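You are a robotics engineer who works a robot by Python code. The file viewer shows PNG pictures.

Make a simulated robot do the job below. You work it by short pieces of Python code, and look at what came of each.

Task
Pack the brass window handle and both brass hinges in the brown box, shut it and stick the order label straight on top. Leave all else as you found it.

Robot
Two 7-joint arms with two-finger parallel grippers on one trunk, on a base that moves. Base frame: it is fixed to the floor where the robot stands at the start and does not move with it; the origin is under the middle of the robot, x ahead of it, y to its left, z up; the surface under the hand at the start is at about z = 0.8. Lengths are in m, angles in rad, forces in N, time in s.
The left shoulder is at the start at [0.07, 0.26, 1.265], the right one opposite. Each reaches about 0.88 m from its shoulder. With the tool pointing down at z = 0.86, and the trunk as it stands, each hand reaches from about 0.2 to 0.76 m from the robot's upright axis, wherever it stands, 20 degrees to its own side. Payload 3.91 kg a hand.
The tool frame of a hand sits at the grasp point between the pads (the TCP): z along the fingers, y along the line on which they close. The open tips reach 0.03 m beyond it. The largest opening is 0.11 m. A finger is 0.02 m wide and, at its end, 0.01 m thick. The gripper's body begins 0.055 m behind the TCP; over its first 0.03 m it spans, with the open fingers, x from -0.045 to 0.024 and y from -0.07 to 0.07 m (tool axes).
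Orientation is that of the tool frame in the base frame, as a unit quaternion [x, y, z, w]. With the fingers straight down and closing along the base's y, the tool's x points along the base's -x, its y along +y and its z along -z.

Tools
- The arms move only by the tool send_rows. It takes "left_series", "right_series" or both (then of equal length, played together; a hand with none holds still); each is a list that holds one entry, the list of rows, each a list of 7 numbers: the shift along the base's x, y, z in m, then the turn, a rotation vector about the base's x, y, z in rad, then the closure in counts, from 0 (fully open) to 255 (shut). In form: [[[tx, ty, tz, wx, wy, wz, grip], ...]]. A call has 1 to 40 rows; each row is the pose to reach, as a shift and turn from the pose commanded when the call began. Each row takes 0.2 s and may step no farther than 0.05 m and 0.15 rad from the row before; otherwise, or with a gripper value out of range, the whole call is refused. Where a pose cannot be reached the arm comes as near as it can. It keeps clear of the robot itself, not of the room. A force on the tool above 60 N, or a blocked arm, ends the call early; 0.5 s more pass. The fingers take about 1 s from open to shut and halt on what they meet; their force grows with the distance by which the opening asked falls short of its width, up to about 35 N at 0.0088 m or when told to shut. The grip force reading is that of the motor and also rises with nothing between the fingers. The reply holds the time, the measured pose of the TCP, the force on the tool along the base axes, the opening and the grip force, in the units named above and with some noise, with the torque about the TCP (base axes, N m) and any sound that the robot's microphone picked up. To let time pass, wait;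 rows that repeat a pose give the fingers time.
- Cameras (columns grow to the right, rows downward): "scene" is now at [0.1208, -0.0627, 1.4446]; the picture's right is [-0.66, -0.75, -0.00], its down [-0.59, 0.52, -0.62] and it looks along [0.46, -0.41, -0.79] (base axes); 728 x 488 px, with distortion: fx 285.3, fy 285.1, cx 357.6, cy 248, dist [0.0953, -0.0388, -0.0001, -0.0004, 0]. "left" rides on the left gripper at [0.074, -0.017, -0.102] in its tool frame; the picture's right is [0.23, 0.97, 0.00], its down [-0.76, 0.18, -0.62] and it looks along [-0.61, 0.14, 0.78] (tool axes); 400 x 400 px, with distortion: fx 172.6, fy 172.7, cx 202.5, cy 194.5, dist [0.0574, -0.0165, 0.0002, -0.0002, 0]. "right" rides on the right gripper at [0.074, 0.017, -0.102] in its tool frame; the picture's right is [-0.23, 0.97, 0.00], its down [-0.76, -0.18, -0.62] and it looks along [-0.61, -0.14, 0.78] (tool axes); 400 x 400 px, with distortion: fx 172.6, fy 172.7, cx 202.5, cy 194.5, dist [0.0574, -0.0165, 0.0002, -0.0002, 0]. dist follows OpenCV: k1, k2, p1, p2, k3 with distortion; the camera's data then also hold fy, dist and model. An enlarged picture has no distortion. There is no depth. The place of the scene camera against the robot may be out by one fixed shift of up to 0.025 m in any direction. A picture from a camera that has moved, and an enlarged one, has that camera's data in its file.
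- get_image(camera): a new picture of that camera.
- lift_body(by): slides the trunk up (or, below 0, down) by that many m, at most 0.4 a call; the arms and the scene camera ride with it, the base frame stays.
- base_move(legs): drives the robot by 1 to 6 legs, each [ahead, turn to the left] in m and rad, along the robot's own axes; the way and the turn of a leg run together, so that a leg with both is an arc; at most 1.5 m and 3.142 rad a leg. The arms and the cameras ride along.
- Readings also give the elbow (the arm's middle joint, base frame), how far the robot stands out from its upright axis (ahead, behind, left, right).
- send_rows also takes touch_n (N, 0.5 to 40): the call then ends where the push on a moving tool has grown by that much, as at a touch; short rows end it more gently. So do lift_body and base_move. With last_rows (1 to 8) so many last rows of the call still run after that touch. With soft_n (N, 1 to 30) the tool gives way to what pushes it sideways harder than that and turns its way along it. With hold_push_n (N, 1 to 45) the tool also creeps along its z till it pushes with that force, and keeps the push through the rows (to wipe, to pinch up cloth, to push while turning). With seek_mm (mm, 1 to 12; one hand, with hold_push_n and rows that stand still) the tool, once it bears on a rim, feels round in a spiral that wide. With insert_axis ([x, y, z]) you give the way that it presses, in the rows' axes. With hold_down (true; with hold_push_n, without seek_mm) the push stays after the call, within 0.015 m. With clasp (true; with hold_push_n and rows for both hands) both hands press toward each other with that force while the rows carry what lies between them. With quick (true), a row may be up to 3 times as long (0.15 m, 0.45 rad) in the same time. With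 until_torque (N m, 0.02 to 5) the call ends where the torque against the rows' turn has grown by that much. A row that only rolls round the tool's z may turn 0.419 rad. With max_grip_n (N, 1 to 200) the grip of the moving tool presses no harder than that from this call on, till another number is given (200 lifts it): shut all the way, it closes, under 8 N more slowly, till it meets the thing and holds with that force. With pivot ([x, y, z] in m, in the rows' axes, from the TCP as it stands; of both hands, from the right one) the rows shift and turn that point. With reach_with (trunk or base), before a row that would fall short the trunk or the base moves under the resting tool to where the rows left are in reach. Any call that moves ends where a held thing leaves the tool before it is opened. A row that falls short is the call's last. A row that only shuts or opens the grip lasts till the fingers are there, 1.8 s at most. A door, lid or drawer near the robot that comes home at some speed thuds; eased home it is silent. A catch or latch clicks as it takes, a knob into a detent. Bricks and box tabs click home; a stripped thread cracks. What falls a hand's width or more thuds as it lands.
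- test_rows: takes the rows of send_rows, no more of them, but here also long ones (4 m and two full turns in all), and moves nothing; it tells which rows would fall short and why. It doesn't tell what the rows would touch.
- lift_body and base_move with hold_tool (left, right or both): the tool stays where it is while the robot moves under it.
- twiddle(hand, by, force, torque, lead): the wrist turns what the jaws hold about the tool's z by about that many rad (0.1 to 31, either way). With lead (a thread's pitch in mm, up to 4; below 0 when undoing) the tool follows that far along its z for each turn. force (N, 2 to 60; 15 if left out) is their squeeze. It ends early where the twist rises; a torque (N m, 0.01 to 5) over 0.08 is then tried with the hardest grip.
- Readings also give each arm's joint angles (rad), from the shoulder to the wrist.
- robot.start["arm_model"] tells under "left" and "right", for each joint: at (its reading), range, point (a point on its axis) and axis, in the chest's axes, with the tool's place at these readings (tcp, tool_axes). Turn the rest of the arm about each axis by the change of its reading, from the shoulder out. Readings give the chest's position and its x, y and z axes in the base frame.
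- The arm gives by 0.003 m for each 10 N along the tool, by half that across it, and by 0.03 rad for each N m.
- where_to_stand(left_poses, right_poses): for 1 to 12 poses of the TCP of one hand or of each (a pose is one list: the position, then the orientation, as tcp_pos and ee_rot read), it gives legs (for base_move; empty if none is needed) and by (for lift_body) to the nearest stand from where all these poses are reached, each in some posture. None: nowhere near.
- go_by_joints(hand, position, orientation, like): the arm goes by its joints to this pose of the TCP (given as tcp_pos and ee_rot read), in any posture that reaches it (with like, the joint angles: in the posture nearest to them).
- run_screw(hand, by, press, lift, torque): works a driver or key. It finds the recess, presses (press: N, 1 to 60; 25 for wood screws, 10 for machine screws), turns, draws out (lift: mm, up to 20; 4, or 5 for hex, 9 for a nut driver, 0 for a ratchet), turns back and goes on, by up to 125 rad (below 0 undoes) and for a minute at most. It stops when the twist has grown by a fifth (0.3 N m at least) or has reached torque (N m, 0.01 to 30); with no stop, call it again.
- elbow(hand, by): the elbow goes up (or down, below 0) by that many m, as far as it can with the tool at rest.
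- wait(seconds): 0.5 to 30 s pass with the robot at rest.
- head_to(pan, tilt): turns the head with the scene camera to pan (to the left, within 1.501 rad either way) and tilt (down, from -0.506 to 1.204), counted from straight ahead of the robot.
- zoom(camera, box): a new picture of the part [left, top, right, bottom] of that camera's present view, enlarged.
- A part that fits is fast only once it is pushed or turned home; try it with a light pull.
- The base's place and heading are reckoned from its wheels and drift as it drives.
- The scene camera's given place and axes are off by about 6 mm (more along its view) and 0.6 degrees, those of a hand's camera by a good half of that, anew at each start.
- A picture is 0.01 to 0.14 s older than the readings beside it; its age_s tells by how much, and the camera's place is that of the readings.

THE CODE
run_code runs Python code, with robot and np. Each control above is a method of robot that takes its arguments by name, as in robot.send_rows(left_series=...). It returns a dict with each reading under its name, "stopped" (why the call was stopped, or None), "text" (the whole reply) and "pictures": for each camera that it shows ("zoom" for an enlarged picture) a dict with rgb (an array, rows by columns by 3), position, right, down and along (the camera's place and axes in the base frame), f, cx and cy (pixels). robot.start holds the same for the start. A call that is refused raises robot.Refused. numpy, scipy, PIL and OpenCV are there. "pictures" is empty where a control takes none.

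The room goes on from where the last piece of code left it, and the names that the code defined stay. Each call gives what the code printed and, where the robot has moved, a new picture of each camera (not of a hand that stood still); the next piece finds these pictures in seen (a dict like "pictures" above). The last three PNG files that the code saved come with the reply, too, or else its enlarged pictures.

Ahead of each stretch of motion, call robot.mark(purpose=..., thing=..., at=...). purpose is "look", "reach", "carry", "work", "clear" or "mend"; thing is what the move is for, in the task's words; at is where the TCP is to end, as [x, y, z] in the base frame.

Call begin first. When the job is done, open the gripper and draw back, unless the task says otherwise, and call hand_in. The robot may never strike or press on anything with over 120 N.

Request:
begin()

```text
The code runs in /workdir/runs/start0.
t: 0.0
left_tcp_pos: [0.457, -0.0076, 1.115]
left_ee_rot: [0.0, 1.0, 0.0, 0.0]
left_ft_force: [-0.3, 0.2, 0.4]
left_moment: [0.02, -0.01, 0.02]
left_width: 0.11
left_grasp_force: 0.1
left_joint angles: [2.169, -0.044, -1.993, 1.773, -1.011, 0.501, -2.882]
left_elbow: [0.3897, 0.2169, 1.4685]
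right_tcp_pos: [0.4409, -0.4789, 1.1163]
right_ee_rot: [0.0, 1.0, 0.0, 0.0]
right_ft_force: [-0.1, -0.7, -0.6]
right_moment: [0.0, -0.03, 0.0]
right_width: 0.1099
right_grasp_force: 0.0
right_joint angles: [-0.548, 2.234, 0.387, 1.934, -1.115, 0.421, 2.342]
right_elbow: [0.2206, -0.5502, 1.4596]
trunk travel left (down, up): [-0.775, 0.165]
robot x, y, heading: [-0.0007, -0.0004, 0.001]
stands out: [0.506, 0.284, 0.323, 0.635]
chest position: [0.0008, -0.0001, 1.2648]
chest axes: [[1.0, 0.0, -0.0002], [0.0, 1.0, 0.0002], [0.0002, -0.0002, 1.0]]
head pan, tilt: [-0.724, 0.906]
at 0 s; pictures: scene, right, left
```

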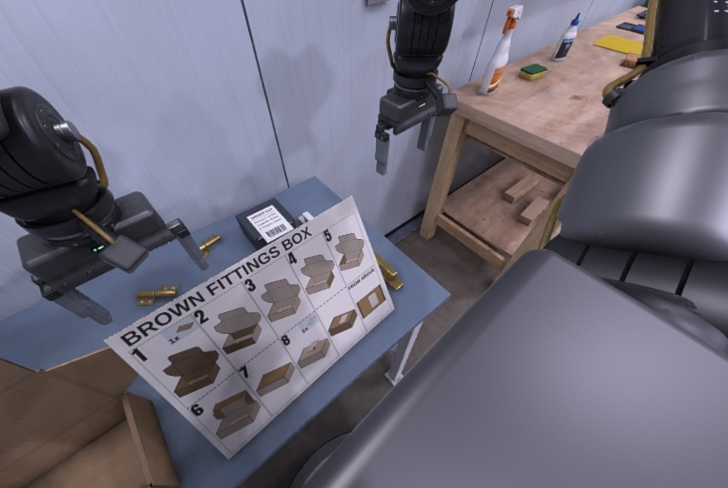

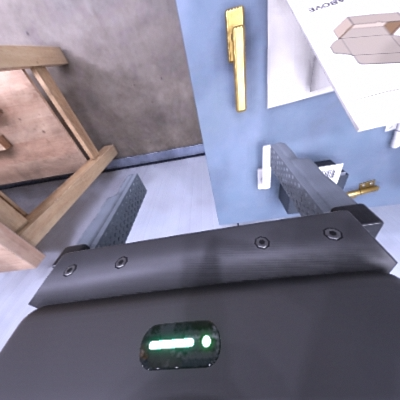

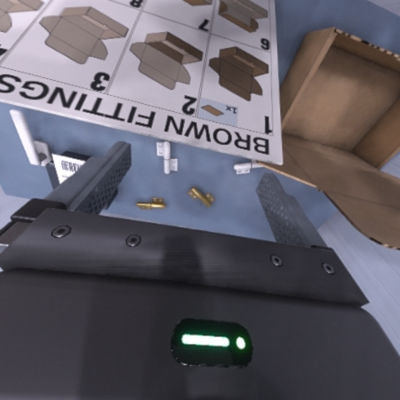

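```python
from PIL import Image
import json
def save(p, name, s=1):
    im=Image.fromarray(np.asarray(p['rgb']).astype(np.uint8))
    if s!=1: im=im.resize((int(im.width*s),int(im.height*s)),Image.LANCZOS)
    im.save(name)
print({k:(v if k not in('pictures','arm_model') else '...') for k,v in robot.start.items()})
print(robot.start['arm_model'])
for c,p in robot.start['pictures'].items():
    print(c,{k:v for k,v in p.items() if k!='rgb'})
z=robot.zoom(camera='scene',box=[100,190,400,470])
save(z['pictures']['zoom'],'z1.png')
print(z['text'])
z=robot.zoom(camera='scene',box=[120,290,270,400]);save(z['pictures']['zoom'],'z2.png')
z=robot.zoom(camera='scene',box=[200,320,350,460]);save(z['pictures']['zoom'],'z3.png')
```

```text
{'stopped': None, 'text': 't: 0.0\nleft_tcp_pos: [0.457, -0.0076, 1.115]\nleft_ee_rot: [0.0, 1.0, 0.0, 0.0]\nleft_ft_force: [-0.3, 0.2, 0.4]\nleft_moment: [0.02, -0.01, 0.02]\nleft_width: 0.11\nleft_grasp_force: 0.1\nleft_joint angles: [2.169, -0.044, -1.993, 1.773, -1.011, 0.501, -2.882]\nleft_elbow: [0.3897, 0.2169, 1.4685]\nright_tcp_pos: [0.4409, -0.4789, 1.1163]\nright_ee_rot: [0.0, 1.0, 0.0, 0.0]\nright_ft_force: [-0.1, -0.7, -0.6]\nright_moment: [0.0, -0.03, 0.0]\nright_width: 0.1099\nright_grasp_force: 0.0\nright_joint angles: [-0.548, 2.234, 0.387, 1.934, -1.115, 0.421, 2.342]\nright_elbow: [0.2206, -0.5502, 1.4596]\ntrunk travel left (down, up): [-0.775, 0.165]\nrobot x, y, heading: [-0.0007, -0.0004, 0.001]\nstands out: [0.506, 0.284, 0.323, 0.635]\nchest position: [0.0008, -0.0001, 1.2648]\nchest axes: [[1.0, 0.0, -0.0002], [0.0, 1.0, 0.0002], [0.0002, -0.0002, 1.0]]\nhead pan, tilt: [-0.724, 0.906]', 't': 0.0, 'left_tcp_pos': [0.457, -0.0076, 1.115], 'left_ee_rot': [0.0, 1.0, 0.0, 0.0], 'left_ft_force': [-0.3, 0.2, 0.4], 'left_moment':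 [0.02, -0.01, 0.02], 'left_width': 0.11, 'left_grasp_force': 0.1, 'left_joint angles': [2.169, -0.044, -1.993, 1.773, -1.011, 0.501, -2.882], 'left_elbow': [0.3897, 0.2169, 1.4685], 'right_tcp_pos': [0.4409, -0.4789, 1.1163], 'right_ee_rot': [0.0, 1.0, 0.0, 0.0], 'right_ft_force': [-0.1, -0.7, -0.6], 'right_moment': [0.0, -0.03, 0.0], 'right_width': 0.1099, 'right_grasp_force': 0.0, 'right_joint angles': [-0.548, 2.234, 0.387, 1.934, -1.115, 0.421, 2.342], 'right_elbow': [0.2206, -0.5502, 1.4596], 'trunk travel left (down, up)': [-0.775, 0.165], 'robot x, y, heading': [-0.0007, -0.0004, 0.001], 'stands out': [0.506, 0.284, 0.323, 0.635], 'chest position': [0.0008, -0.0001, 1.2648], 'chest axes': [[1.0, 0.0, -0.0002], [0.0, 1.0, 0.0002], [0.0002, -0.0002, 1.0]], 'head pan, tilt': [-0.724, 0.906], 'pictures': '...', 'arm_model': '...'}
{'left': {'at': [2.16997, -0.04328, -1.99299, 1.77343, -1.01055, 0.50021, -2.88119], 'range': [[-1.15192, 2.96706], [-0.40143, 2.56563], [-2.56563, 2.56563], [0.03491, 2.51327], [-1.46608, 1.46608], [-2.00713, 2.00713], [-3.00197, 3.00197]], 'point': [[0.0698, 0.1881, 0.0], [0.0698, 0.2604, 0.0], [0.1634, 0.2555, 0.064], [0.3881, 0.2159, 0.2021], [0.421, 0.0037, 0.1087], [0.457, -0.0059, 0.0407], [0.457, -0.0058, -0.0143]], 'axis': [[0.0, -1.0, 0.0002], [-0.5641, 0.0002, 0.8257], [-0.8249, 0.0431, -0.5636], [0.5292, 0.4092, -0.7433], [-0.848, 0.2256, -0.4796], [0.257, 0.9664, 0.0001], [0.0, -0.0001, 1.0]], 'slides': [False, False, False, False, False, False, False], 'tcp': [0.457, -0.0058, -0.1493], 'tool_axes': [[-1.0, -0.0005, 0.0], [-0.0005, 1.0, 0.0001], [0.0, 0.0001, -1.0]]}, 'right': {'at': [-0.54856, 2.23402, 0.38711, 1.93435, -1.11579, 0.42132, 2.34276], 'range': [[-1.15192, 2.96706], [-0.40143, 2.56563], [-2.56563, 2.56563], [0.03491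, 2.51327], [-1.46608, 1.46608], [-2.00713, 2.00713], [-3.00197, 3.00197]], 'point': [[0.0698, -0.1875, 0.0001], [0.0698, -0.2599, 0.0001], [0.1062, -0.3493, 0.0598], [0.2206, -0.5508, 0.1919], [0.4188, -0.4556, 0.1116], [0.441, -0.4784, 0.0409], [0.441, -0.4785, -0.0141]], 'axis': [[0.0, -1.0, 0.0002], [-0.8533, 0.0001, 0.5213], [0.321, -0.7879, 0.5256], [0.0582, 0.5703, 0.8194], [0.6361, -0.6538, 0.4098], [0.7167, 0.6973, 0.0], [0.0007, -0.0007, -1.0]], 'slides': [False, False, False, False, False, False, False], 'tcp': [0.4411, -0.4786, -0.1491], 'tool_axes': [[-1.0, 0.0003, -0.0007], [0.0003, 1.0, -0.0007], [0.0007, -0.0007, -1.0]]}}
scene {'position': array([ 0.1208, -0.0627,  1.4446]), 'right': array([-6.622e-01, -7.493e-01, -1.000e-04]), 'down': array([-0.59  ,  0.5215, -0.6164]), 'along': array([ 0.4619, -0.4082, -0.7874]), 'f': 285.3, 'cx': 357.6, 'cy': 248.0, 'fy': 285.1, 'dist': array([ 0.0953, -0.0388, -0.0001, -0.0004,  0.    ]), 'model': 'radial', 'age_s': 0.015}
right {'position': array([ 0.3669, -0.4607,  1.216 ]), 'right': array([ 2.273e-01,  9.739e-01, -1.000e-04]), 'down': array([ 0.7614, -0.1776,  0.6234]), 'along': array([ 0.6071, -0.1418, -0.7819]), 'f': 172.6, 'cx': 202.5, 'cy': 194.5, 'fy': 172.7, 'dist': array([ 0.0574, -0.0165,  0.0002, -0.0002,  0.    ]), 'model': 'radial', 'age_s': 0.034}
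left {'position': array([ 0.3834, -0.0241,  1.2178]), 'right': array([-2.271e-01,  9.738e-01,  7.000e-04]), 'down': array([0.7618, 0.1772, 0.6232]), 'along': array([ 0.6067,  0.1421, -0.7821]), 'f': 172.6, 'cx': 202.5, 'cy': 194.5, 'fy': 172.7, 'dist': array([ 0.0574, -0.0165,  0.0002, -0.0002,  0.    ]), 'model': 'radial', 'age_s': 0.019}
1.79 times; it has an f, cx and cy of its own
at 0 s; pictures: z1.png, z2.png, z3.png
```

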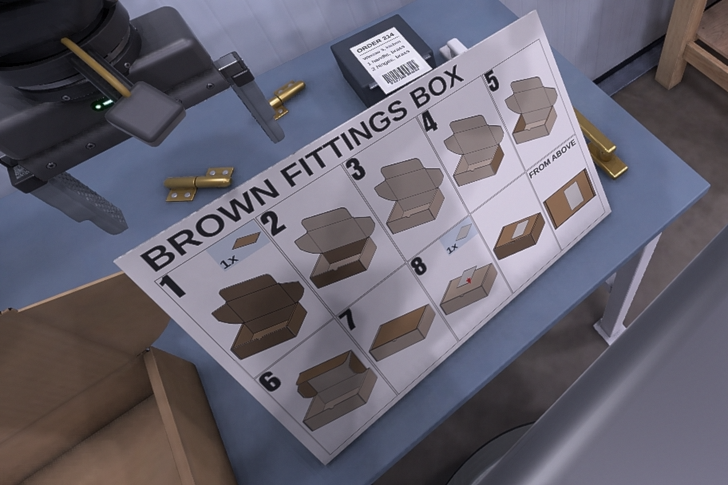

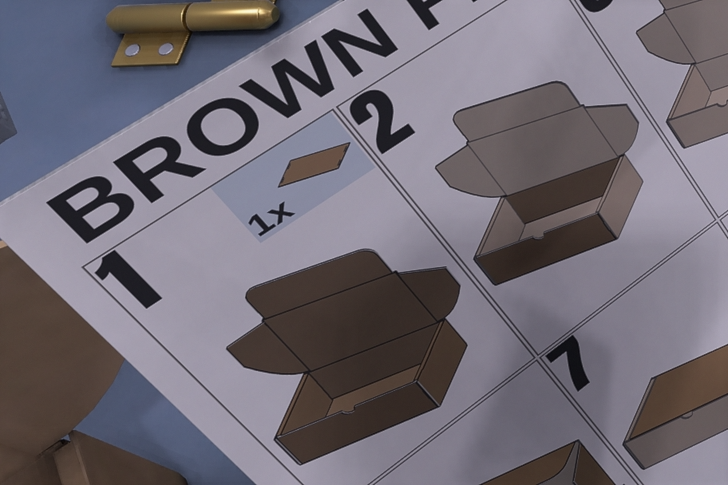

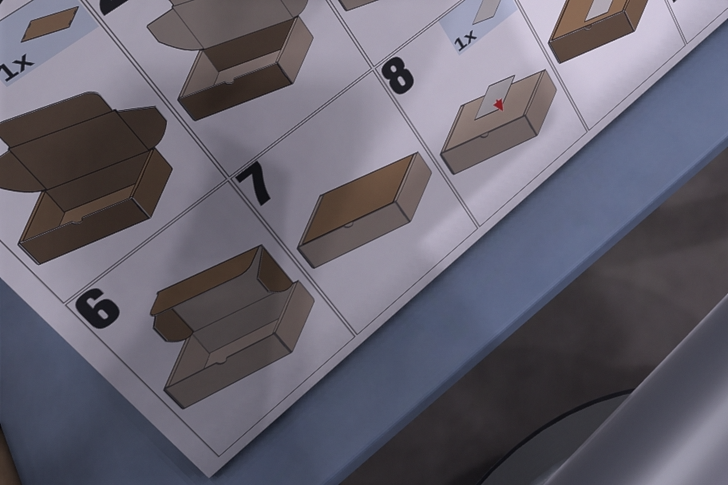

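```python
z=robot.zoom(camera='scene',box=[250,220,390,320]);save(z['pictures']['zoom'],'z1.png')
z=robot.zoom(camera='scene',box=[270,260,400,380]);save(z['pictures']['zoom'],'z2.png')
z=robot.zoom(camera='scene',box=[220,180,330,260]);save(z['pictures']['zoom'],'z3.png')
```

```text
at 0 s; pictures: z1.png, z2.png, z3.png
```

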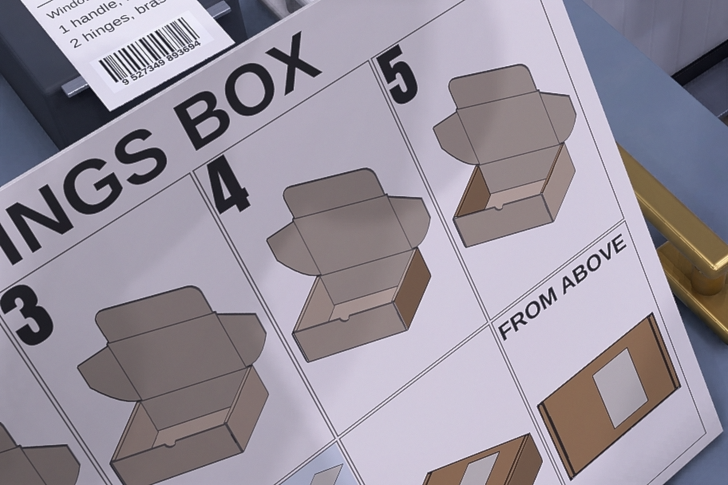

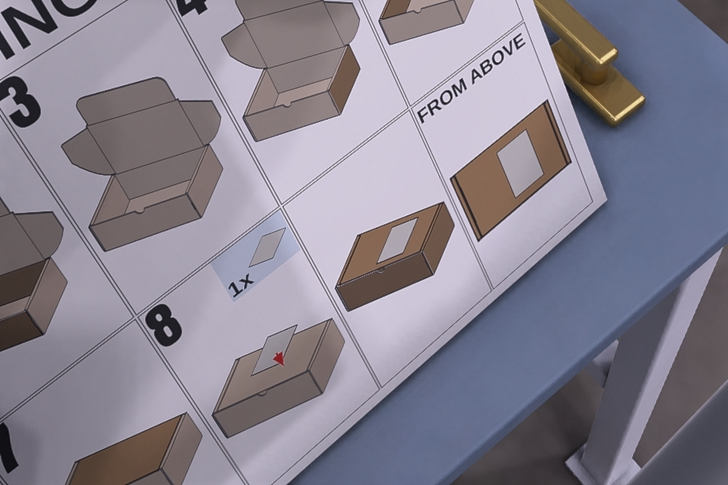

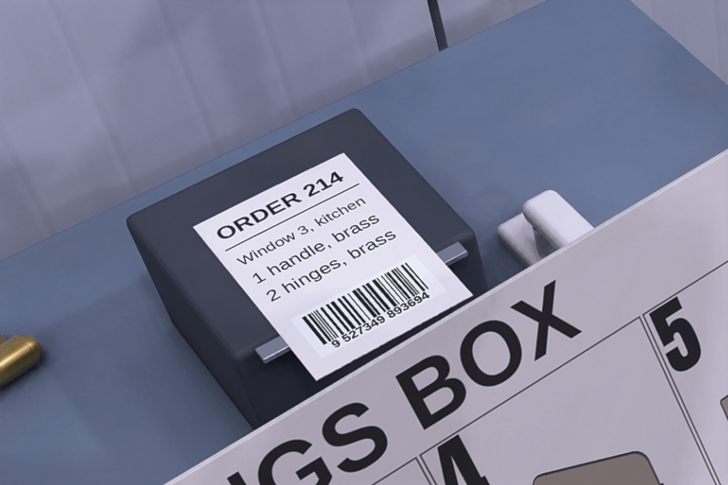

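```python
z=robot.zoom(camera='left',box=[240,10,400,260]);save(z['pictures']['zoom'],'z1.png')
z=robot.zoom(camera='left',box=[0,80,270,230]);save(z['pictures']['zoom'],'z2.png')
z=robot.zoom(camera='right',box=[190,0,400,230]);save(z['pictures']['zoom'],'z3.png')
```

```text
at 0 s; pictures: z1.png, z2.png, z3.png
```

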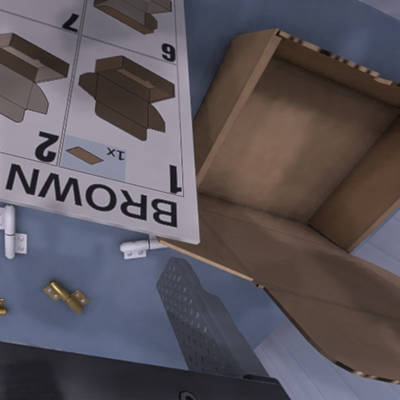

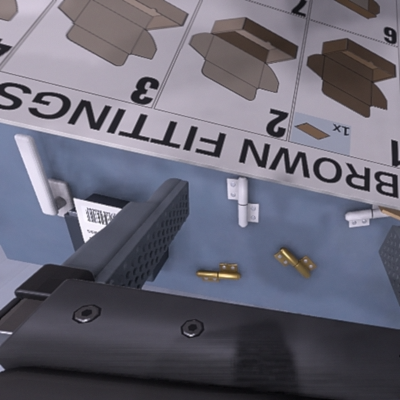

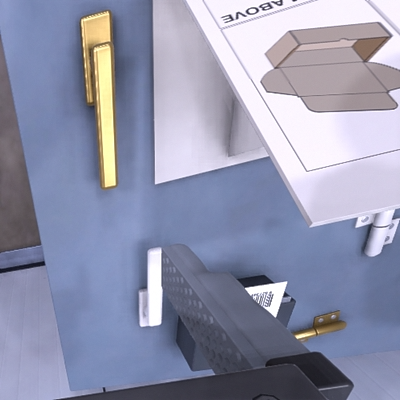

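```python
S0=robot.start['pictures']
robot.mark(purpose='look',thing='brown box',at=[0.457,-0.008,1.115])
r=robot.head_to(pan=0.3,tilt=0.95)
print(r['text'])
```

```text
t: 1.7
left_tcp_pos: [0.457, -0.0076, 1.115]
left_ee_rot: [0.0, 1.0, 0.0, 0.0]
left_ft_force: [0.9, -0.4, 0.5]
left_moment: [-0.01, -0.01, -0.03]
left_width: 0.11
left_grasp_force: 0.1
left_joint angles: [2.169, -0.044, -1.993, 1.773, -1.011, 0.501, -2.882]
left_elbow: [0.3897, 0.2169, 1.4685]
right_tcp_pos: [0.4409, -0.4789, 1.1163]
right_ee_rot: [0.0, 1.0, 0.0, 0.0]
right_ft_force: [-0.7, -0.5, -0.4]
right_moment: [0.01, -0.01, -0.03]
right_width: 0.1099
right_grasp_force: 0.0
right_joint angles: [-0.548, 2.234, 0.387, 1.934, -1.115, 0.421, 2.342]
right_elbow: [0.2206, -0.5502, 1.4596]
trunk travel left (down, up): [-0.775, 0.165]
robot x, y, heading: [-0.0007, -0.0004, 0.001]
stands out: [0.506, 0.284, 0.323, 0.635]
chest position: [0.0008, -0.0001, 1.2648]
chest axes: [[1.0, 0.0, -0.0002], [0.0, 1.0, 0.0002], [0.0002, -0.0002, 1.0]]
head pan, tilt: [0.302, 0.949]
at 2 s; pictures: scene
```

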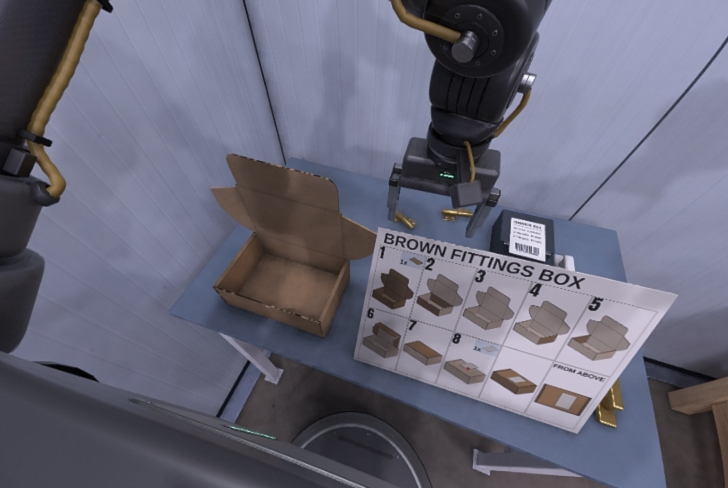

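```python
S1=seen['scene']
print({k:v for k,v in S1.items() if k!='rgb'})
z=robot.zoom(camera='scene',box=[180,140,400,350]);ZB=z['pictures']['zoom'];save(ZB,'z1.png')
print({k:v for k,v in ZB.items() if k!='rgb'})
z=robot.zoom(camera='scene',box=[200,240,360,345]);ZB2=z['pictures']['zoom'];save(ZB2,'z2.png')
z=robot.zoom(camera='scene',box=[370,180,590,280]);ZB3=z['pictures']['zoom'];save(ZB3,'z3.png')
```

```text
{'position': array([0.1368, 0.0265, 1.4406]), 'right': array([ 2.967e-01, -9.550e-01, -3.000e-04]), 'down': array([-0.7769, -0.2413, -0.5815]), 'along': array([ 0.5553,  0.1728, -0.8135]), 'f': 285.3, 'cx': 357.6, 'cy': 248.0, 'fy': 285.1, 'dist': array([ 0.0953, -0.0388, -0.0001, -0.0004,  0.    ]), 'model': 'radial', 'age_s': 0.036}
{'position': array([0.1368, 0.0265, 1.4406]), 'right': array([ 2.967e-01, -9.550e-01, -3.000e-04]), 'down': array([-0.7769, -0.2413, -0.5815]), 'along': array([ 0.5553,  0.1728, -0.8135]), 'f': 667.7, 'cx': 516.0, 'cy': 249.4, 'age_s': 0.036}
at 2 s; pictures: z1.png, z2.png, z3.png
```

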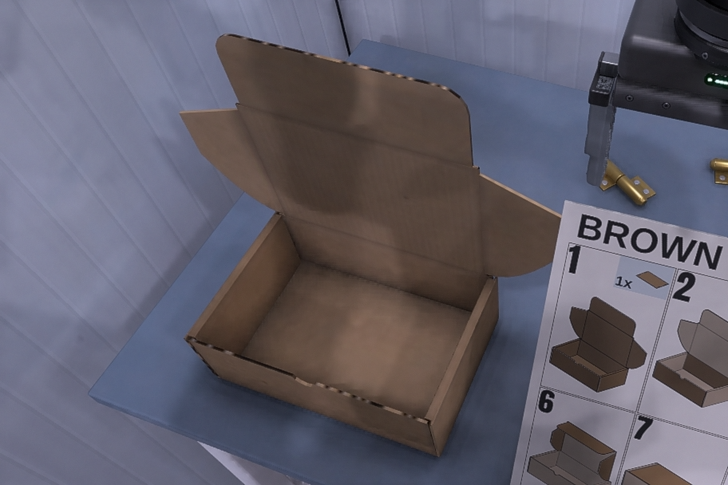

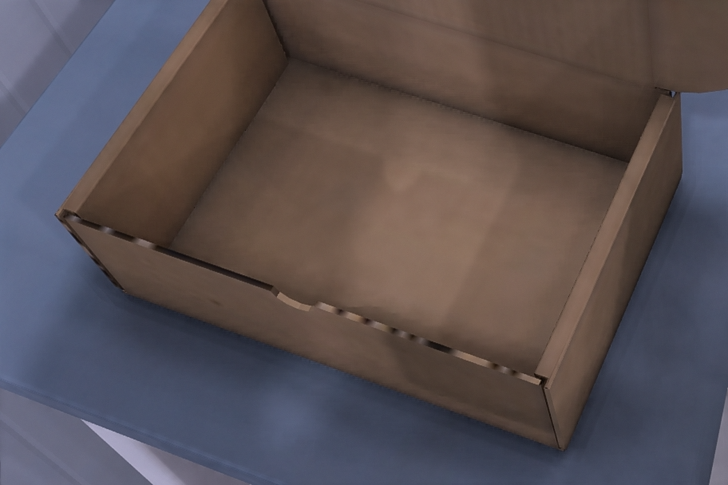

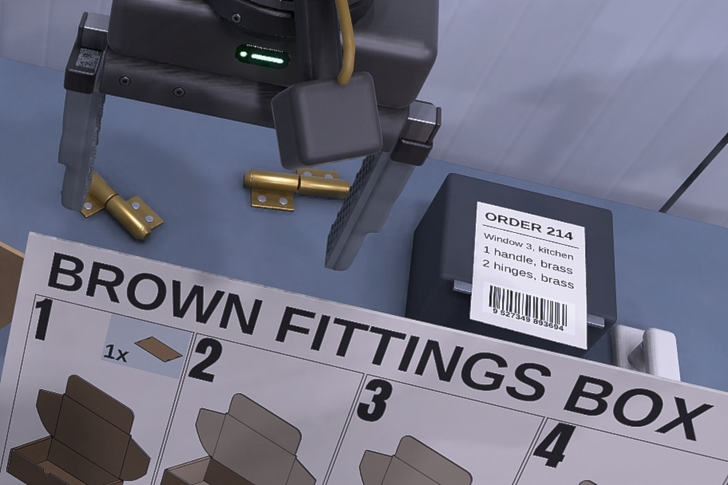

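```python
import cv2
from scipy.spatial.transform import Rotation as Rot
def ray(p,u,v):
    f=p['f'];fy=p.get('fy',f)
    if 'dist' in p and p['dist'] is not None:
        K=np.array([[f,0,p['cx']],[0,fy,p['cy']],[0,0,1.]])
        x,y=cv2.undistortPointsIter(np.array([[[u,v]]],float),K,np.array(p['dist'],float),None,None,(cv2.TERM_CRITERIA_COUNT|cv2.TERM_CRITERIA_EPS,50,1e-9))[0,0]
    else: x,y=(u-p['cx'])/f,(v-p['cy'])/fy
    d=x*np.array(p['right'])+y*np.array(p['down'])+np.array(p['along'])
    return np.array(p['position'],float),d/np.linalg.norm(d)
def onz(p,u,v,z):
    o,d=ray(p,u,v);return o+d*(z-o[2])/d[2]
def tri(*obs):
    A=np.zeros((3,3));b=np.zeros(3);rs=[ray(*o) for o in obs]
    for o,d in rs:
        M=np.eye(3)-np.outer(d,d);A+=M;b+=M@o
    X=np.linalg.solve(A,b)
    return X,[round(float(np.linalg.norm(np.cross(X-o,d))),4) for o,d in rs]
def proj(p,X):
    X=np.atleast_2d(np.array(X,float))-np.array(p['position'])
    z=X@np.array(p['along']);x=X@np.array(p['right'])/z;y=X@np.array(p['down'])/z
    if 'dist' in p and p['dist'] is not None:
        k1,k2,p1,p2,k3=p['dist'];r2=x*x+y*y;s=1+k1*r2+k2*r2**2+k3*r2**3
        x,y=x*s+2*p1*x*y+p2*(r2+2*x*x),y*s+p1*(r2+2*y*y)+2*p2*x*y
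    return np.c_[p['f']*x+p['cx'],p.get('fy',p['f'])*y+p['cy']]
def zoom(cam,box,name=None,s=1):
    p=robot.zoom(camera=cam,box=box)['pictures']['zoom']
    if name: save(p,name,s)
    return p
np.set_printoptions(precision=4,suppress=True)
LZ1=zoom('left',[270,15,400,175],'z1.png',2)
LZ2=zoom('left',[120,130,270,240],'z2.png',2)
LZ3=zoom('left',[250,130,400,280],'z3.png',2)
```

```text
at 2 s; pictures: z1.png, z2.png, z3.png
```

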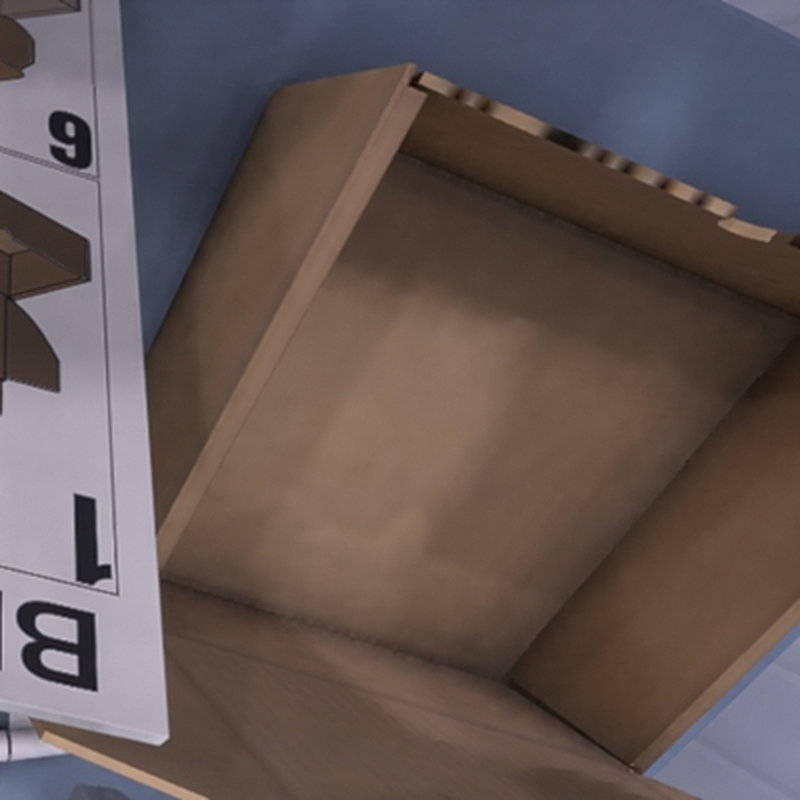

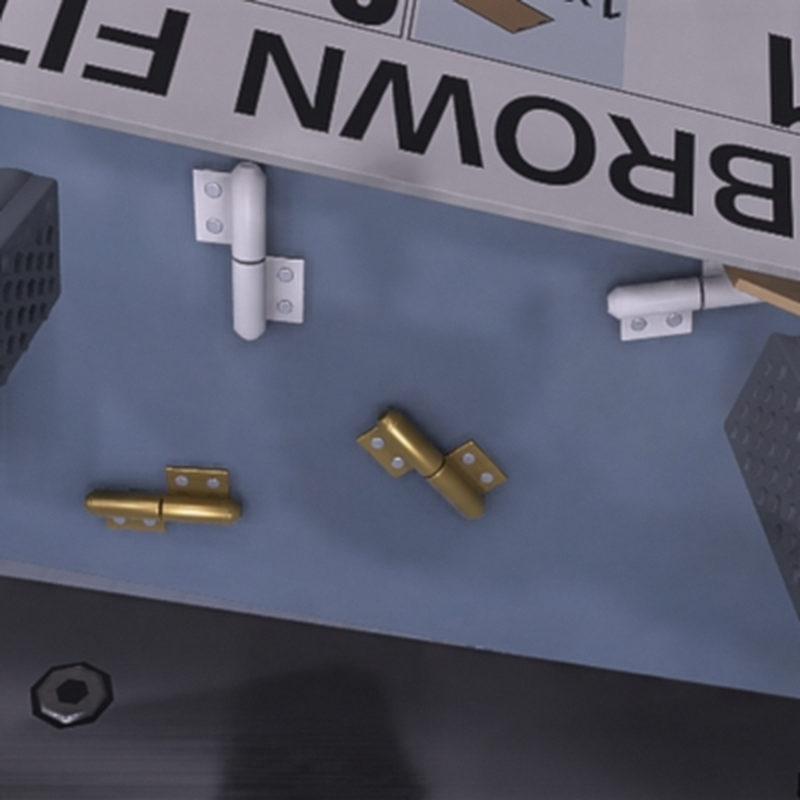

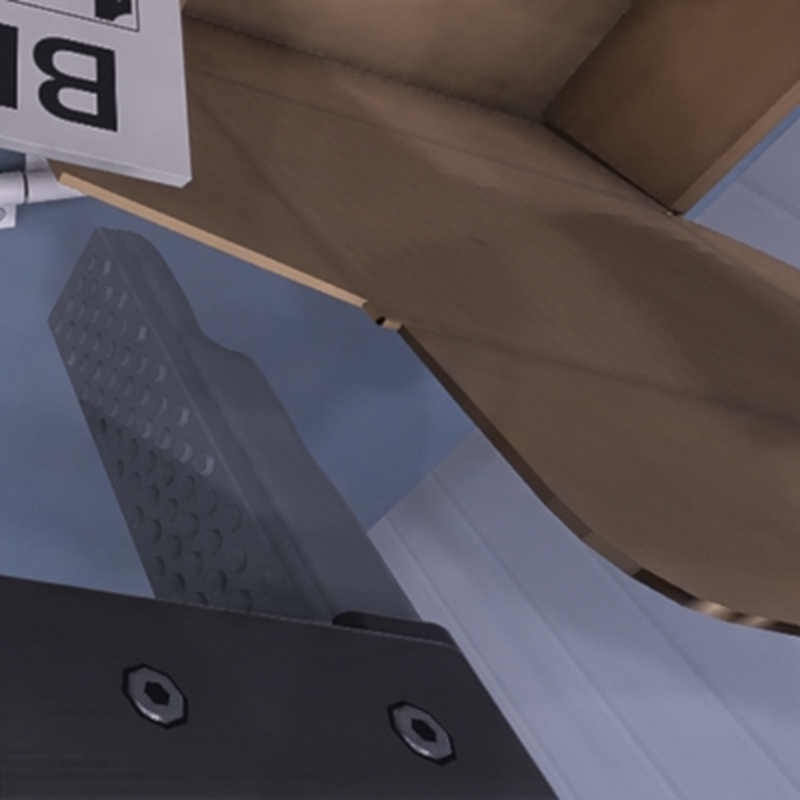

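```python
def h(p,u,v,s=2): return (p,(u+0.5)/s-0.5,(v+0.5)/s-0.5)
print('FR top',tri((ZB2,548,391),h(LZ1,413,65)))
print('FR bot',tri((ZB2,563,449),h(LZ1,280,88)))
print('BL in bot',tri((ZB2,290,57),h(LZ1,510,681)))
print('BL top',tri((ZB,277,212),h(LZ1,640,772)))
print('hB s1',tri((ZB3,258,200),h(LZ2,213,482)))
print('hB s2',tri((ZB3,283,202),h(LZ2,181,481)))
print('hA s1',tri((ZB3,144,207),h(LZ2,397,463)))
print('hA s2',tri((ZB3,149,220),h(LZ2,376,443)))
print('sheet TL',tri((ZB3,29,233),h(LZ3,190,180)))
print('lid R corner',tri((ZB,478,169),h(LZ3,380,320)))
print('R flap tip',tri((ZB,561,214),h(LZ3,62,178)))
RZ1=zoom('right',[200,0,300,120],'z1.png',2)
RZ2=zoom('right',[250,130,390,230],'z2.png',2)
SZ4=zoom('scene',[560,330,680,450],'z3.png')
```

```text
FR top (array([0.3176, 0.1576, 0.8696]), [0.0048, 0.0048])
FR bot (array([0.3181, 0.1579, 0.7884]), [0.0059, 0.0059])
BL in bot (array([0.4936, 0.4053, 0.7833]), [0.0019, 0.0019])
BL top (array([0.4974, 0.4138, 0.8658]), [0.0019, 0.0019])
hB s1 (array([ 0.8362, -0.0727,  0.7173]), [0.01, 0.01])
hB s2 (array([ 0.7339, -0.0776,  0.8305]), [0.0089, 0.0089])
hA s1 (array([0.78  , 0.0401, 0.7312]), [0.0021, 0.0021])
hA s2 (array([0.8122, 0.0307, 0.6757]), [0.0051, 0.0051])
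sheet TL (array([0.4571, 0.0862, 1.0459]), [0.0033, 0.0033])
lid R corner (array([0.4927, 0.1707, 1.0201]), [0.0013, 0.0013])
R flap tip (array([0.4942, 0.0939, 0.9795]), [0.0058, 0.0058])
at 2 s; pictures: z1.png, z2.png, z3.png
```

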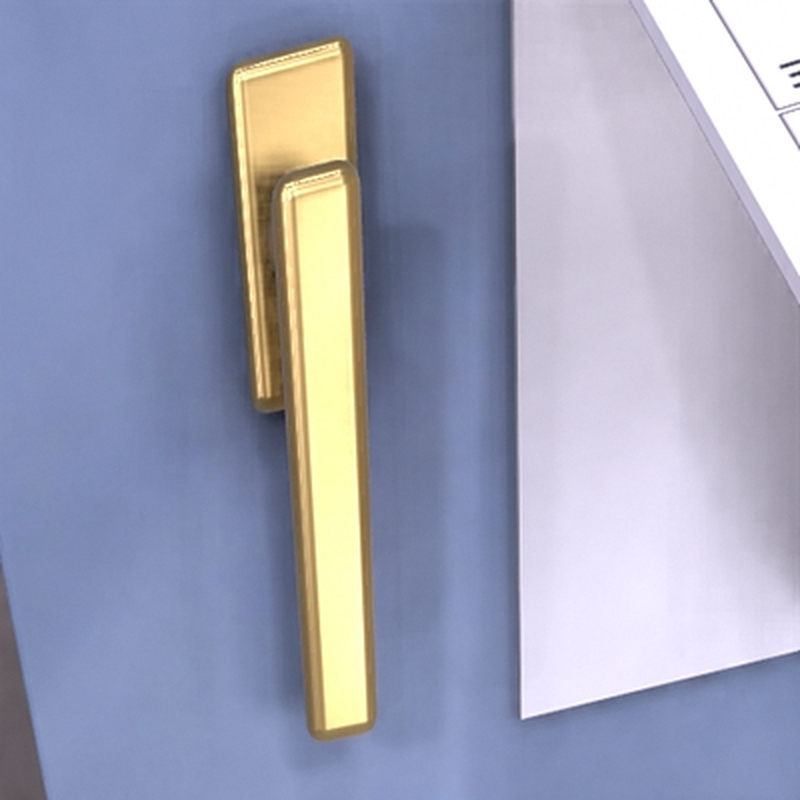

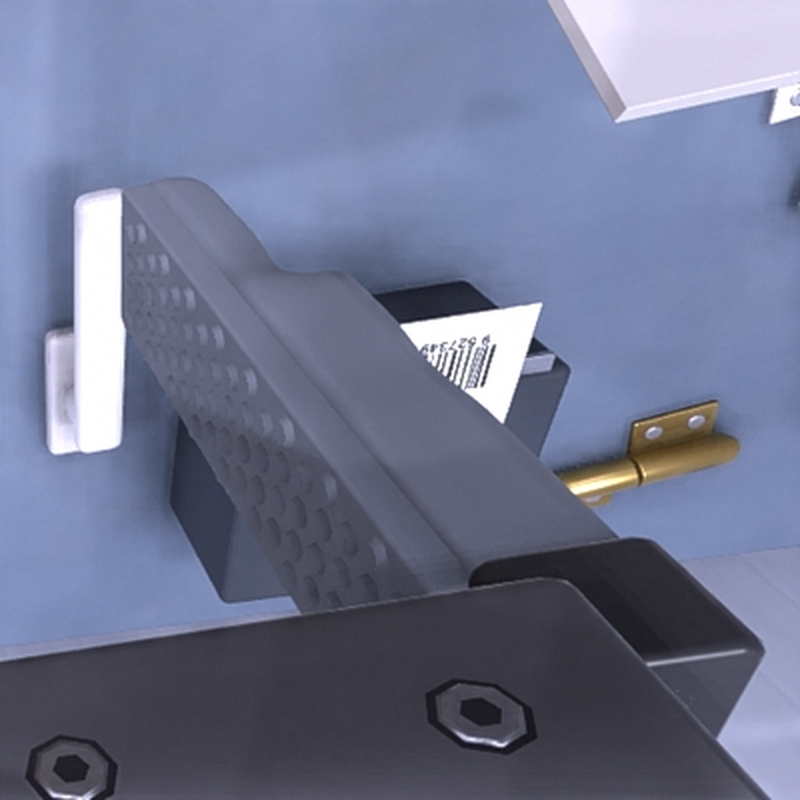

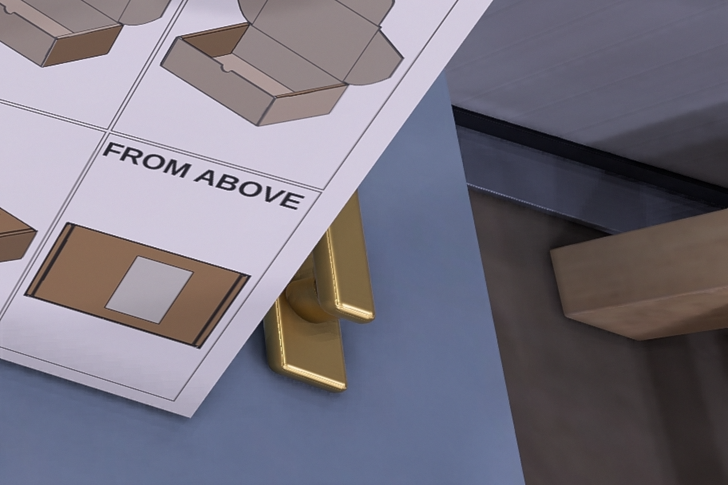

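```python
print('hB s1',tri(h(RZ2,696,422),h(LZ2,213,482)))
print('hB s2',tri(h(RZ2,654,432),h(LZ2,181,481)))
from PIL import ImageDraw
def overlay(p,pts,name,s=1,lines=None):
    im=Image.fromarray(np.asarray(p['rgb']).astype(np.uint8))
    if s!=1: im=im.resize((int(im.width*s),int(im.height*s)),Image.LANCZOS)
    d=ImageDraw.Draw(im)
    if pts is not None and len(pts):
        for i,(u,v) in enumerate((proj(p,pts)+0.5)*s-0.5):
            d.ellipse([u-2,v-2,u+2,v+2],outline=(255,0,0));d.text((u+3,v),str(i),fill=(255,255,0))
    for L in (lines or []):
        L=np.array(L,float);Q=np.vstack([np.linspace(L[i],L[i+1],8) for i in range(len(L)-1)])
        d.line([tuple(q) for q in (proj(p,Q)+0.5)*s-0.5],fill=(0,255,0))
    im.save(name)
T=np.array([0.457,-0.0076,1.115])
tips=[T+[sx*0.01,sy*w,-0.03] for sy in(1,-1) for w in(0.055,0.065) for sx in(-1,1)]
SZ5=zoom('scene',[380,170,500,250]);overlay(SZ5,tips,'z1.png',1.5)
SZ6=zoom('scene',[480,195,590,280],'z2.png')
LZ4=zoom('left',[0,100,110,210],'z3.png',2)
```

```text
hB s1 (array([ 0.7504, -0.0717,  0.8106]), [0.0007, 0.0007])
hB s2 (array([ 0.7525, -0.0895,  0.8111]), [0.0012, 0.0012])
at 2 s; pictures: z1.png, z2.png, z3.png
```

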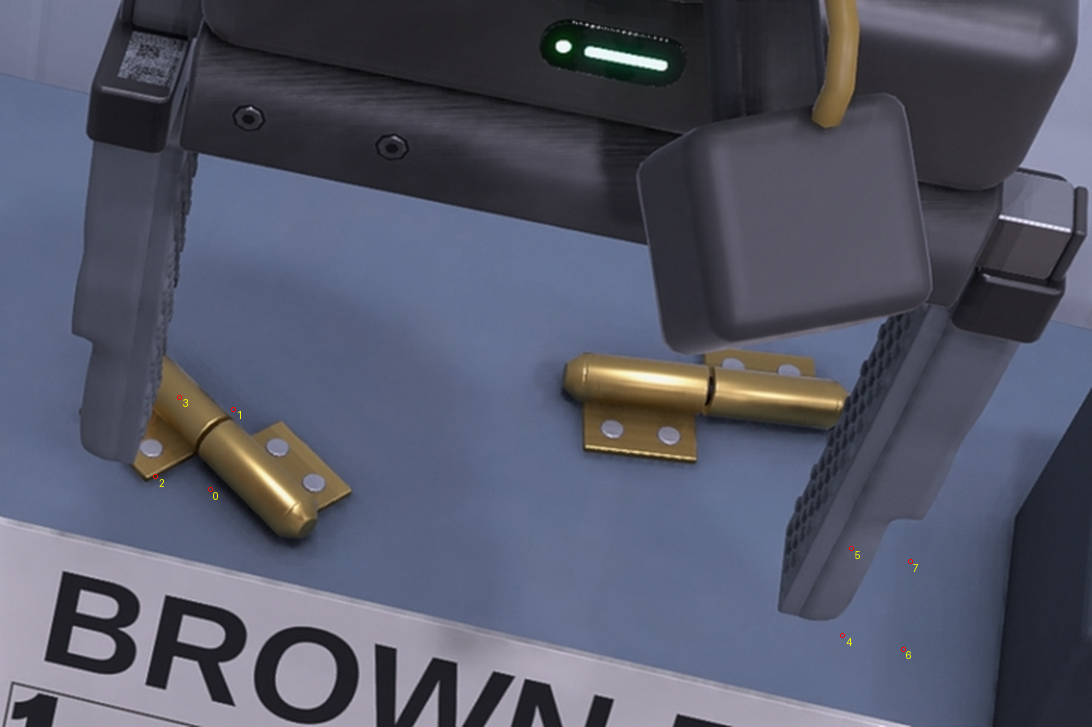

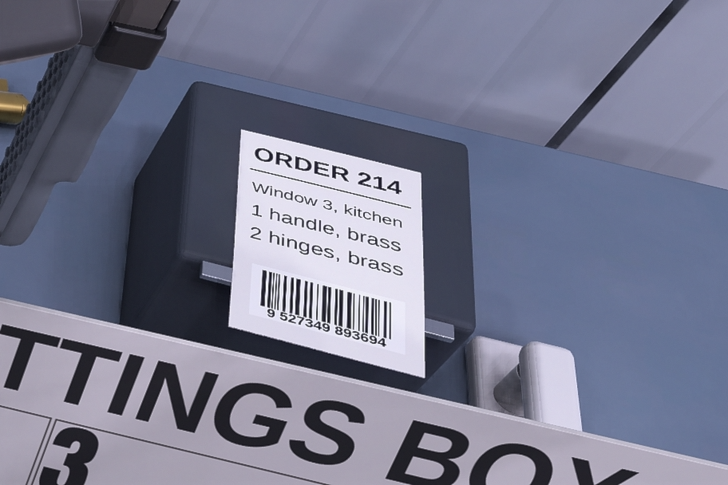

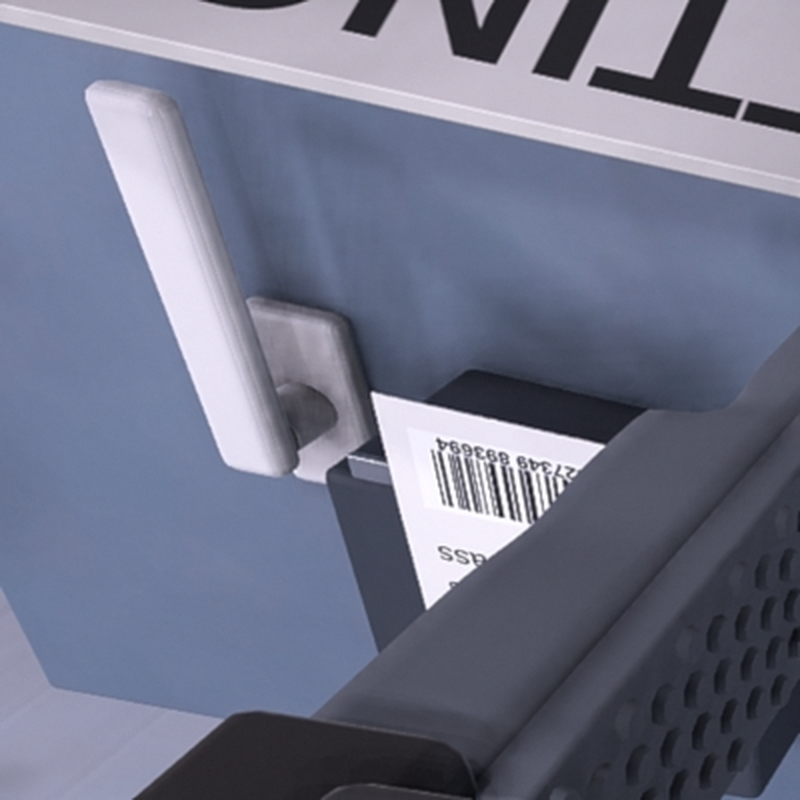

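```python
from scipy.optimize import least_squares
def g(p,u,v): return h(p,u,v,1.5)
OBS={
'hBs1':[('s',)+g(SZ5,611,429),('l',)+h(LZ2,213,482),('r',)+h(RZ2,696,422)],
'hBs2':[('s',)+g(SZ5,669,435),('l',)+h(LZ2,181,481),('r',)+h(RZ2,654,432)],
'hAs1':[('s',)+g(SZ5,277,447),('l',)+h(LZ2,397,463)],
'hAs2':[('s',)+g(SZ5,314,483),('l',)+h(LZ2,376,443)],
'hAs3':[('s',)+g(SZ5,150,448),('l',)+h(LZ2,468,458)],
'labFL':[('s',SZ6,229,327),('r',)+h(RZ2,542,303)],
'labFR':[('s',SZ6,425,377),('l',)+h(LZ4,371,392)],
'FRtop':[('s',ZB2,548,391),('l',)+h(LZ1,413,65)],
'FRbot':[('s',ZB2,563,449),('l',)+h(LZ1,280,88)],
'BLinbot':[('s',ZB2,290,57),('l',)+h(LZ1,510,681)],
'BLtop':[('s',ZB,277,212),('l',)+h(LZ1,640,772)],
'sheetTL':[('s',ZB3,29,233),('l',)+h(LZ3,191,178)],
'lidR':[('s',ZB,478,169),('l',)+h(LZ3,380,320)],
'hplate':[('s',SZ4,344,388),('r',)+h(RZ1,234,70)],
'hlever':[('s',SZ4,372,319),('r',)+h(RZ1,282,180)],
'sheetTR':[('s',S1,677,294),('r',)+h(RZ2,622,108)],
}
KNOWN=[('s',)+g(SZ5,781,609)+(T+[-0.01,-0.055,-0.03],),('s',)+g(SZ5,137,461)+(T+[-0.01,0.055,-0.03],)]
def corr(p,c,x):
    q=dict(p);M=np.c_[p['right'],p['down'],p['along']]
    i={'s':0,'l':6,'r':12}[c]
    q['position']=np.array(p['position'])+M@x[i:i+3]+(x[18:21] if c=='s' else 0)
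    M2=M@Rot.from_rotvec(x[i+3:i+6]).as_matrix()
    q['right'],q['down'],q['along']=M2.T
    return q
def BA(OBS,KNOWN,extra=None,x0=None):
    names=list(OBS)
    X0=np.array([tri(*[o[1:] for o in OBS[n]])[0] for n in names])
    def res(v):
        x=v[:21];P=v[21:].reshape(-1,3);r=[]
        for n,X in zip(names,P):
            for c,p,u,vv in OBS[n]:
                o,d=ray(corr(p,c,x),u,vv);r+=list(np.cross(X-o,d)/0.0008)
        for c,p,u,vv,X in KNOWN:
            o,d=ray(corr(p,c,x),u,vv);r+=list(np.cross(X-o,d)/0.0015)
        sg=np.array([.003,.003,.005,.006,.006,.006]+[.002,.002,.003,.004,.004,.004]*2+[.012]*3)
        r+=list(x/sg)
        if extra: r+=extra(dict(zip(names,P)))
        return np.array(r)
    s=least_squares(res,np.r_[np.zeros(21),X0.ravel()],loss='soft_l1')
    return s.x[:21],dict(zip(names,s.x[21:].reshape(-1,3))),s
ex=lambda P:[(P[a][2]-P['hBs1'][2])/0.0005 for a in('hBs2','hAs1','hAs2','hAs3')]+[(P['FRbot'][2]+0.003-P['hBs1'][2])/0.002,(P['BLinbot'][2]-P['hBs1'][2])/0.002,(P['FRtop'][2]-P['BLtop'][2])/0.001,(P['labFL'][2]-P['labFR'][2])/0.001]
CX,P,s=BA(OBS,KNOWN,ex)
print(CX.reshape(-1,3),s.cost)
for n in P: print(n,P[n],tri(*[(corr(o[1],o[0],CX),)+o[2:] for o in OBS[n]])[1])
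```

```text
[[ 0.0005  0.0002  0.0007]
 [ 0.001   0.0084  0.0019]
 [ 0.0023 -0.0024  0.0017]
 [ 0.0002 -0.001  -0.003 ]
 [-0.      0.0001 -0.0004]
 [ 0.001   0.0005 -0.0007]
 [ 0.0018 -0.0089 -0.0059]] 8.50473315473006
hBs1 [ 0.7498 -0.07    0.8091] [0.0001, 0.0003, 0.0002]
hBs2 [ 0.7524 -0.0878  0.8091] [0.0002, 0.0002, 0.0004]
hAs1 [0.711  0.0303 0.8091] [0.0001, 0.0001]
hAs2 [0.6996 0.0162 0.8091] [0.0002, 0.0002]
hAs3 [0.6985 0.0686 0.8091] [0.0003, 0.0003]
labFL [ 0.6125 -0.2105  0.8791] [0.0005, 0.0005]
labFR [ 0.61   -0.2855  0.8788] [0.0002, 0.0002]
FRtop [0.3177 0.1433 0.887 ] [0.0005, 0.0005]
FRbot [0.3182 0.1443 0.8067] [0.0003, 0.0003]
BLinbot [0.4824 0.3724 0.8109] [0.0004, 0.0004]
BLtop [0.4863 0.3812 0.8874] [0.0004, 0.0004]
sheetTL [0.4434 0.0712 1.0652] [0.0001, 0.0001]
lidR [0.4775 0.1495 1.0387] [0.0004, 0.0004]
hplate [ 0.326  -0.4127  0.8121] [0.0001, 0.0001]
hlever [ 0.349  -0.4083  0.8427] [0.0, 0.0]
sheetTR [ 0.4454 -0.3458  1.0663] [0.0003, 0.0003]
at 2 s; pictures: none, as the robot has not moved
```

```python
def C(p,c): return corr(p,c,CX)
def onpl(p,u,v,p0,n):
    o,d=ray(p,u,v);n=np.array(n,float);return o+d*((np.array(p0)-o)@n)/(d@n)
zb2=C(ZB2,'s');zb=C(ZB,'s')
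for n,uv in dict(FLo=(56,214),FLi=(77,214),FRo=(548,391),FRi=(535,375),BRo=(681,94),BRi=(661,94),fw_L=(70,212),fw_R=(541,381),notchL=(276,289),notchR=(321,305)).items(): print(n,onz(zb2,*uv,0.887))
for n,uv in dict(FLb=(124,292),FRb=(563,449),BRb=(682,176),iBL=(290,57),).items(): print(n,onz(zb2,*uv,0.8065))
print('BL',onz(zb,277,212,0.887),onz(zb,286,217,0.887))
print('table',[onz(C(S1,'s'),*uv,0.806) for uv in[(169,312),(288,157),(616,231),(400,415),(665,487)]])
z6=C(SZ6,'s')
print('label',[onz(z6,*uv,0.879) for uv in[(229,327),(425,377),(421,171),(241,129)]])
print('disp',[onz(z6,*uv,0.877) for uv in[(196,82),(467,143),(475,325),(180,258),(202,261),(201,277),(454,324),(454,340)]])
z5=C(SZ5,'s')
print('hB',[onz(*g(z5,*uv),0.814) for uv in[(564,378),(710,388),(850,405)]])
print('hA',[onz(*g(z5,*uv),0.814) for uv in[(213,437),(308,531)]])
l2=C(LZ2,'l')
print('hB',[onz(*h(l2,*uv),0.814) for uv in[(241,513),(161,508),(86,502)]])
print('hB leaves',[onz(*h(l2,*uv),0.808) for uv in[(166,466),(228,468),(107,527),(164,531)]])
print('hA',[onz(*h(l2,*uv),0.814) for uv in[(384,412),(436,467),(484,516)]])
print('hA leaves',[onz(*h(l2,*uv),0.808) for uv in[(357,438),(395,480),(470,440),(508,479)]])
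print('white',[onz(*h(l2,*uv),0.814) for uv in[(248,162),(249,340),(608,303),(702,293)]])
r1=C(RZ1,'r')
print('lever',[onz(*h(r1,*uv),0.845) for uv in[(277,176),(358,162),(308,738),(378,730)]])
print('plate',[onz(*h(r1,*uv),0.813) for uv in[(230,68),(350,38),(255,410)]])
print('sheet foot',[onz(*h(r1,*uv),0.808) for uv in[(521,718),(512,5),(799,652)]])
print('sheet bottom',[onz(C(S1,'s'),*uv,0.81) for uv in[(354,359),(577,433)]])
Z7=zoom('scene',[200,140,300,240],'z1.png');Z8=zoom('scene',[300,165,400,275],'z2.png');Z9=zoom('scene',[300,255,360,345],'z3.png')
```

```text
FLo [0.3295 0.39   0.887 ]
FLi [0.3323 0.3808 0.887 ]
FRo [0.3169 0.1431 0.887 ]
FRi [0.3219 0.151  0.887 ]
BRo [0.4769 0.1351 0.887 ]
BRi [0.474  0.1445 0.887 ]
fw_L [0.3322 0.3845 0.887 ]
fw_R [0.3202 0.1475 0.887 ]
notchL [0.3254 0.2756 0.887 ]
notchR [0.3243 0.253  0.887 ]
FLb [0.3287 0.3867 0.8065]
FRb [0.3186 0.1445 0.8065]
BRb [0.4764 0.1358 0.8065]
iBL [0.4848 0.3743 0.8065]
BL [0.4873 0.3815 0.887 ] [0.4841 0.3693 0.887 ]
table [array([0.2754, 0.4994, 0.806 ]), array([0.8687, 0.4855, 0.806 ]), array([ 0.8306, -0.5076,  0.806 ]), array([ 0.2257, -0.043 ,  0.806 ]), array([ 0.2556, -0.4809,  0.806 ])]
label [array([ 0.612 , -0.2105,  0.879 ]), array([ 0.6097, -0.2859,  0.879 ]), array([ 0.7241, -0.2914,  0.879 ]), array([ 0.7264, -0.2157,  0.879 ])]
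disp [array([ 0.7524, -0.1968,  0.877 ]), array([ 0.7497, -0.3132,  0.877 ]), array([ 0.6447, -0.3084,  0.877 ]), array([ 0.6448, -0.1915,  0.877 ]), array([ 0.6459, -0.2004,  0.877 ]), array([ 0.637 , -0.2001,  0.877 ]), array([ 0.6427, -0.3002,  0.877 ]), array([ 0.6341, -0.2996,  0.877 ])]
hB [array([ 0.7627, -0.0521,  0.814 ]), array([ 0.7722, -0.0976,  0.814 ]), array([ 0.7779, -0.1411,  0.814 ])]
hA [array([0.7044, 0.0508, 0.814 ]), array([0.6753, 0.015 , 0.814 ])]
hB [array([ 0.765 , -0.0516,  0.814 ]), array([ 0.7717, -0.0971,  0.814 ]), array([ 0.777 , -0.1395,  0.814 ])]
hB leaves [array([ 0.7443, -0.097 ,  0.808 ]), array([ 0.7377, -0.0626,  0.808 ]), array([ 0.8006, -0.129 ,  0.808 ]), array([ 0.796 , -0.0956,  0.808 ])]
hA [array([0.6743, 0.0155, 0.814 ]), array([0.705 , 0.0511, 0.814 ]), array([0.7346, 0.0868, 0.814 ])]
hA leaves [array([0.6996, 0.0049, 0.808 ]), array([0.7246, 0.0315, 0.808 ]), array([0.6865, 0.0661, 0.808 ]), array([0.709 , 0.0944, 0.808 ])]
white [array([ 0.5538, -0.0694,  0.814 ]), array([ 0.6459, -0.0593,  0.814 ]), array([0.5843, 0.1094, 0.814 ]), array([0.5686, 0.1519, 0.814 ])]
lever [array([ 0.3482, -0.4097,  0.845 ]), array([ 0.35  , -0.3918,  0.845 ]), array([ 0.4666, -0.4157,  0.845 ]), array([ 0.469 , -0.3962,  0.845 ])]
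plate [array([ 0.3257, -0.4136,  0.813 ]), array([ 0.3271, -0.3859,  0.813 ]), array([ 0.3908, -0.4167,  0.813 ])]
sheet foot [array([ 0.4857, -0.3465,  0.808 ]), array([ 0.3297, -0.348 ,  0.808 ]), array([ 0.4859, -0.2654,  0.808 ])]
sheet bottom [array([0.2933, 0.0684, 0.81  ]), array([ 0.2952, -0.3466,  0.81  ])]
at 2 s; pictures: z1.png, z2.png, z3.png
```

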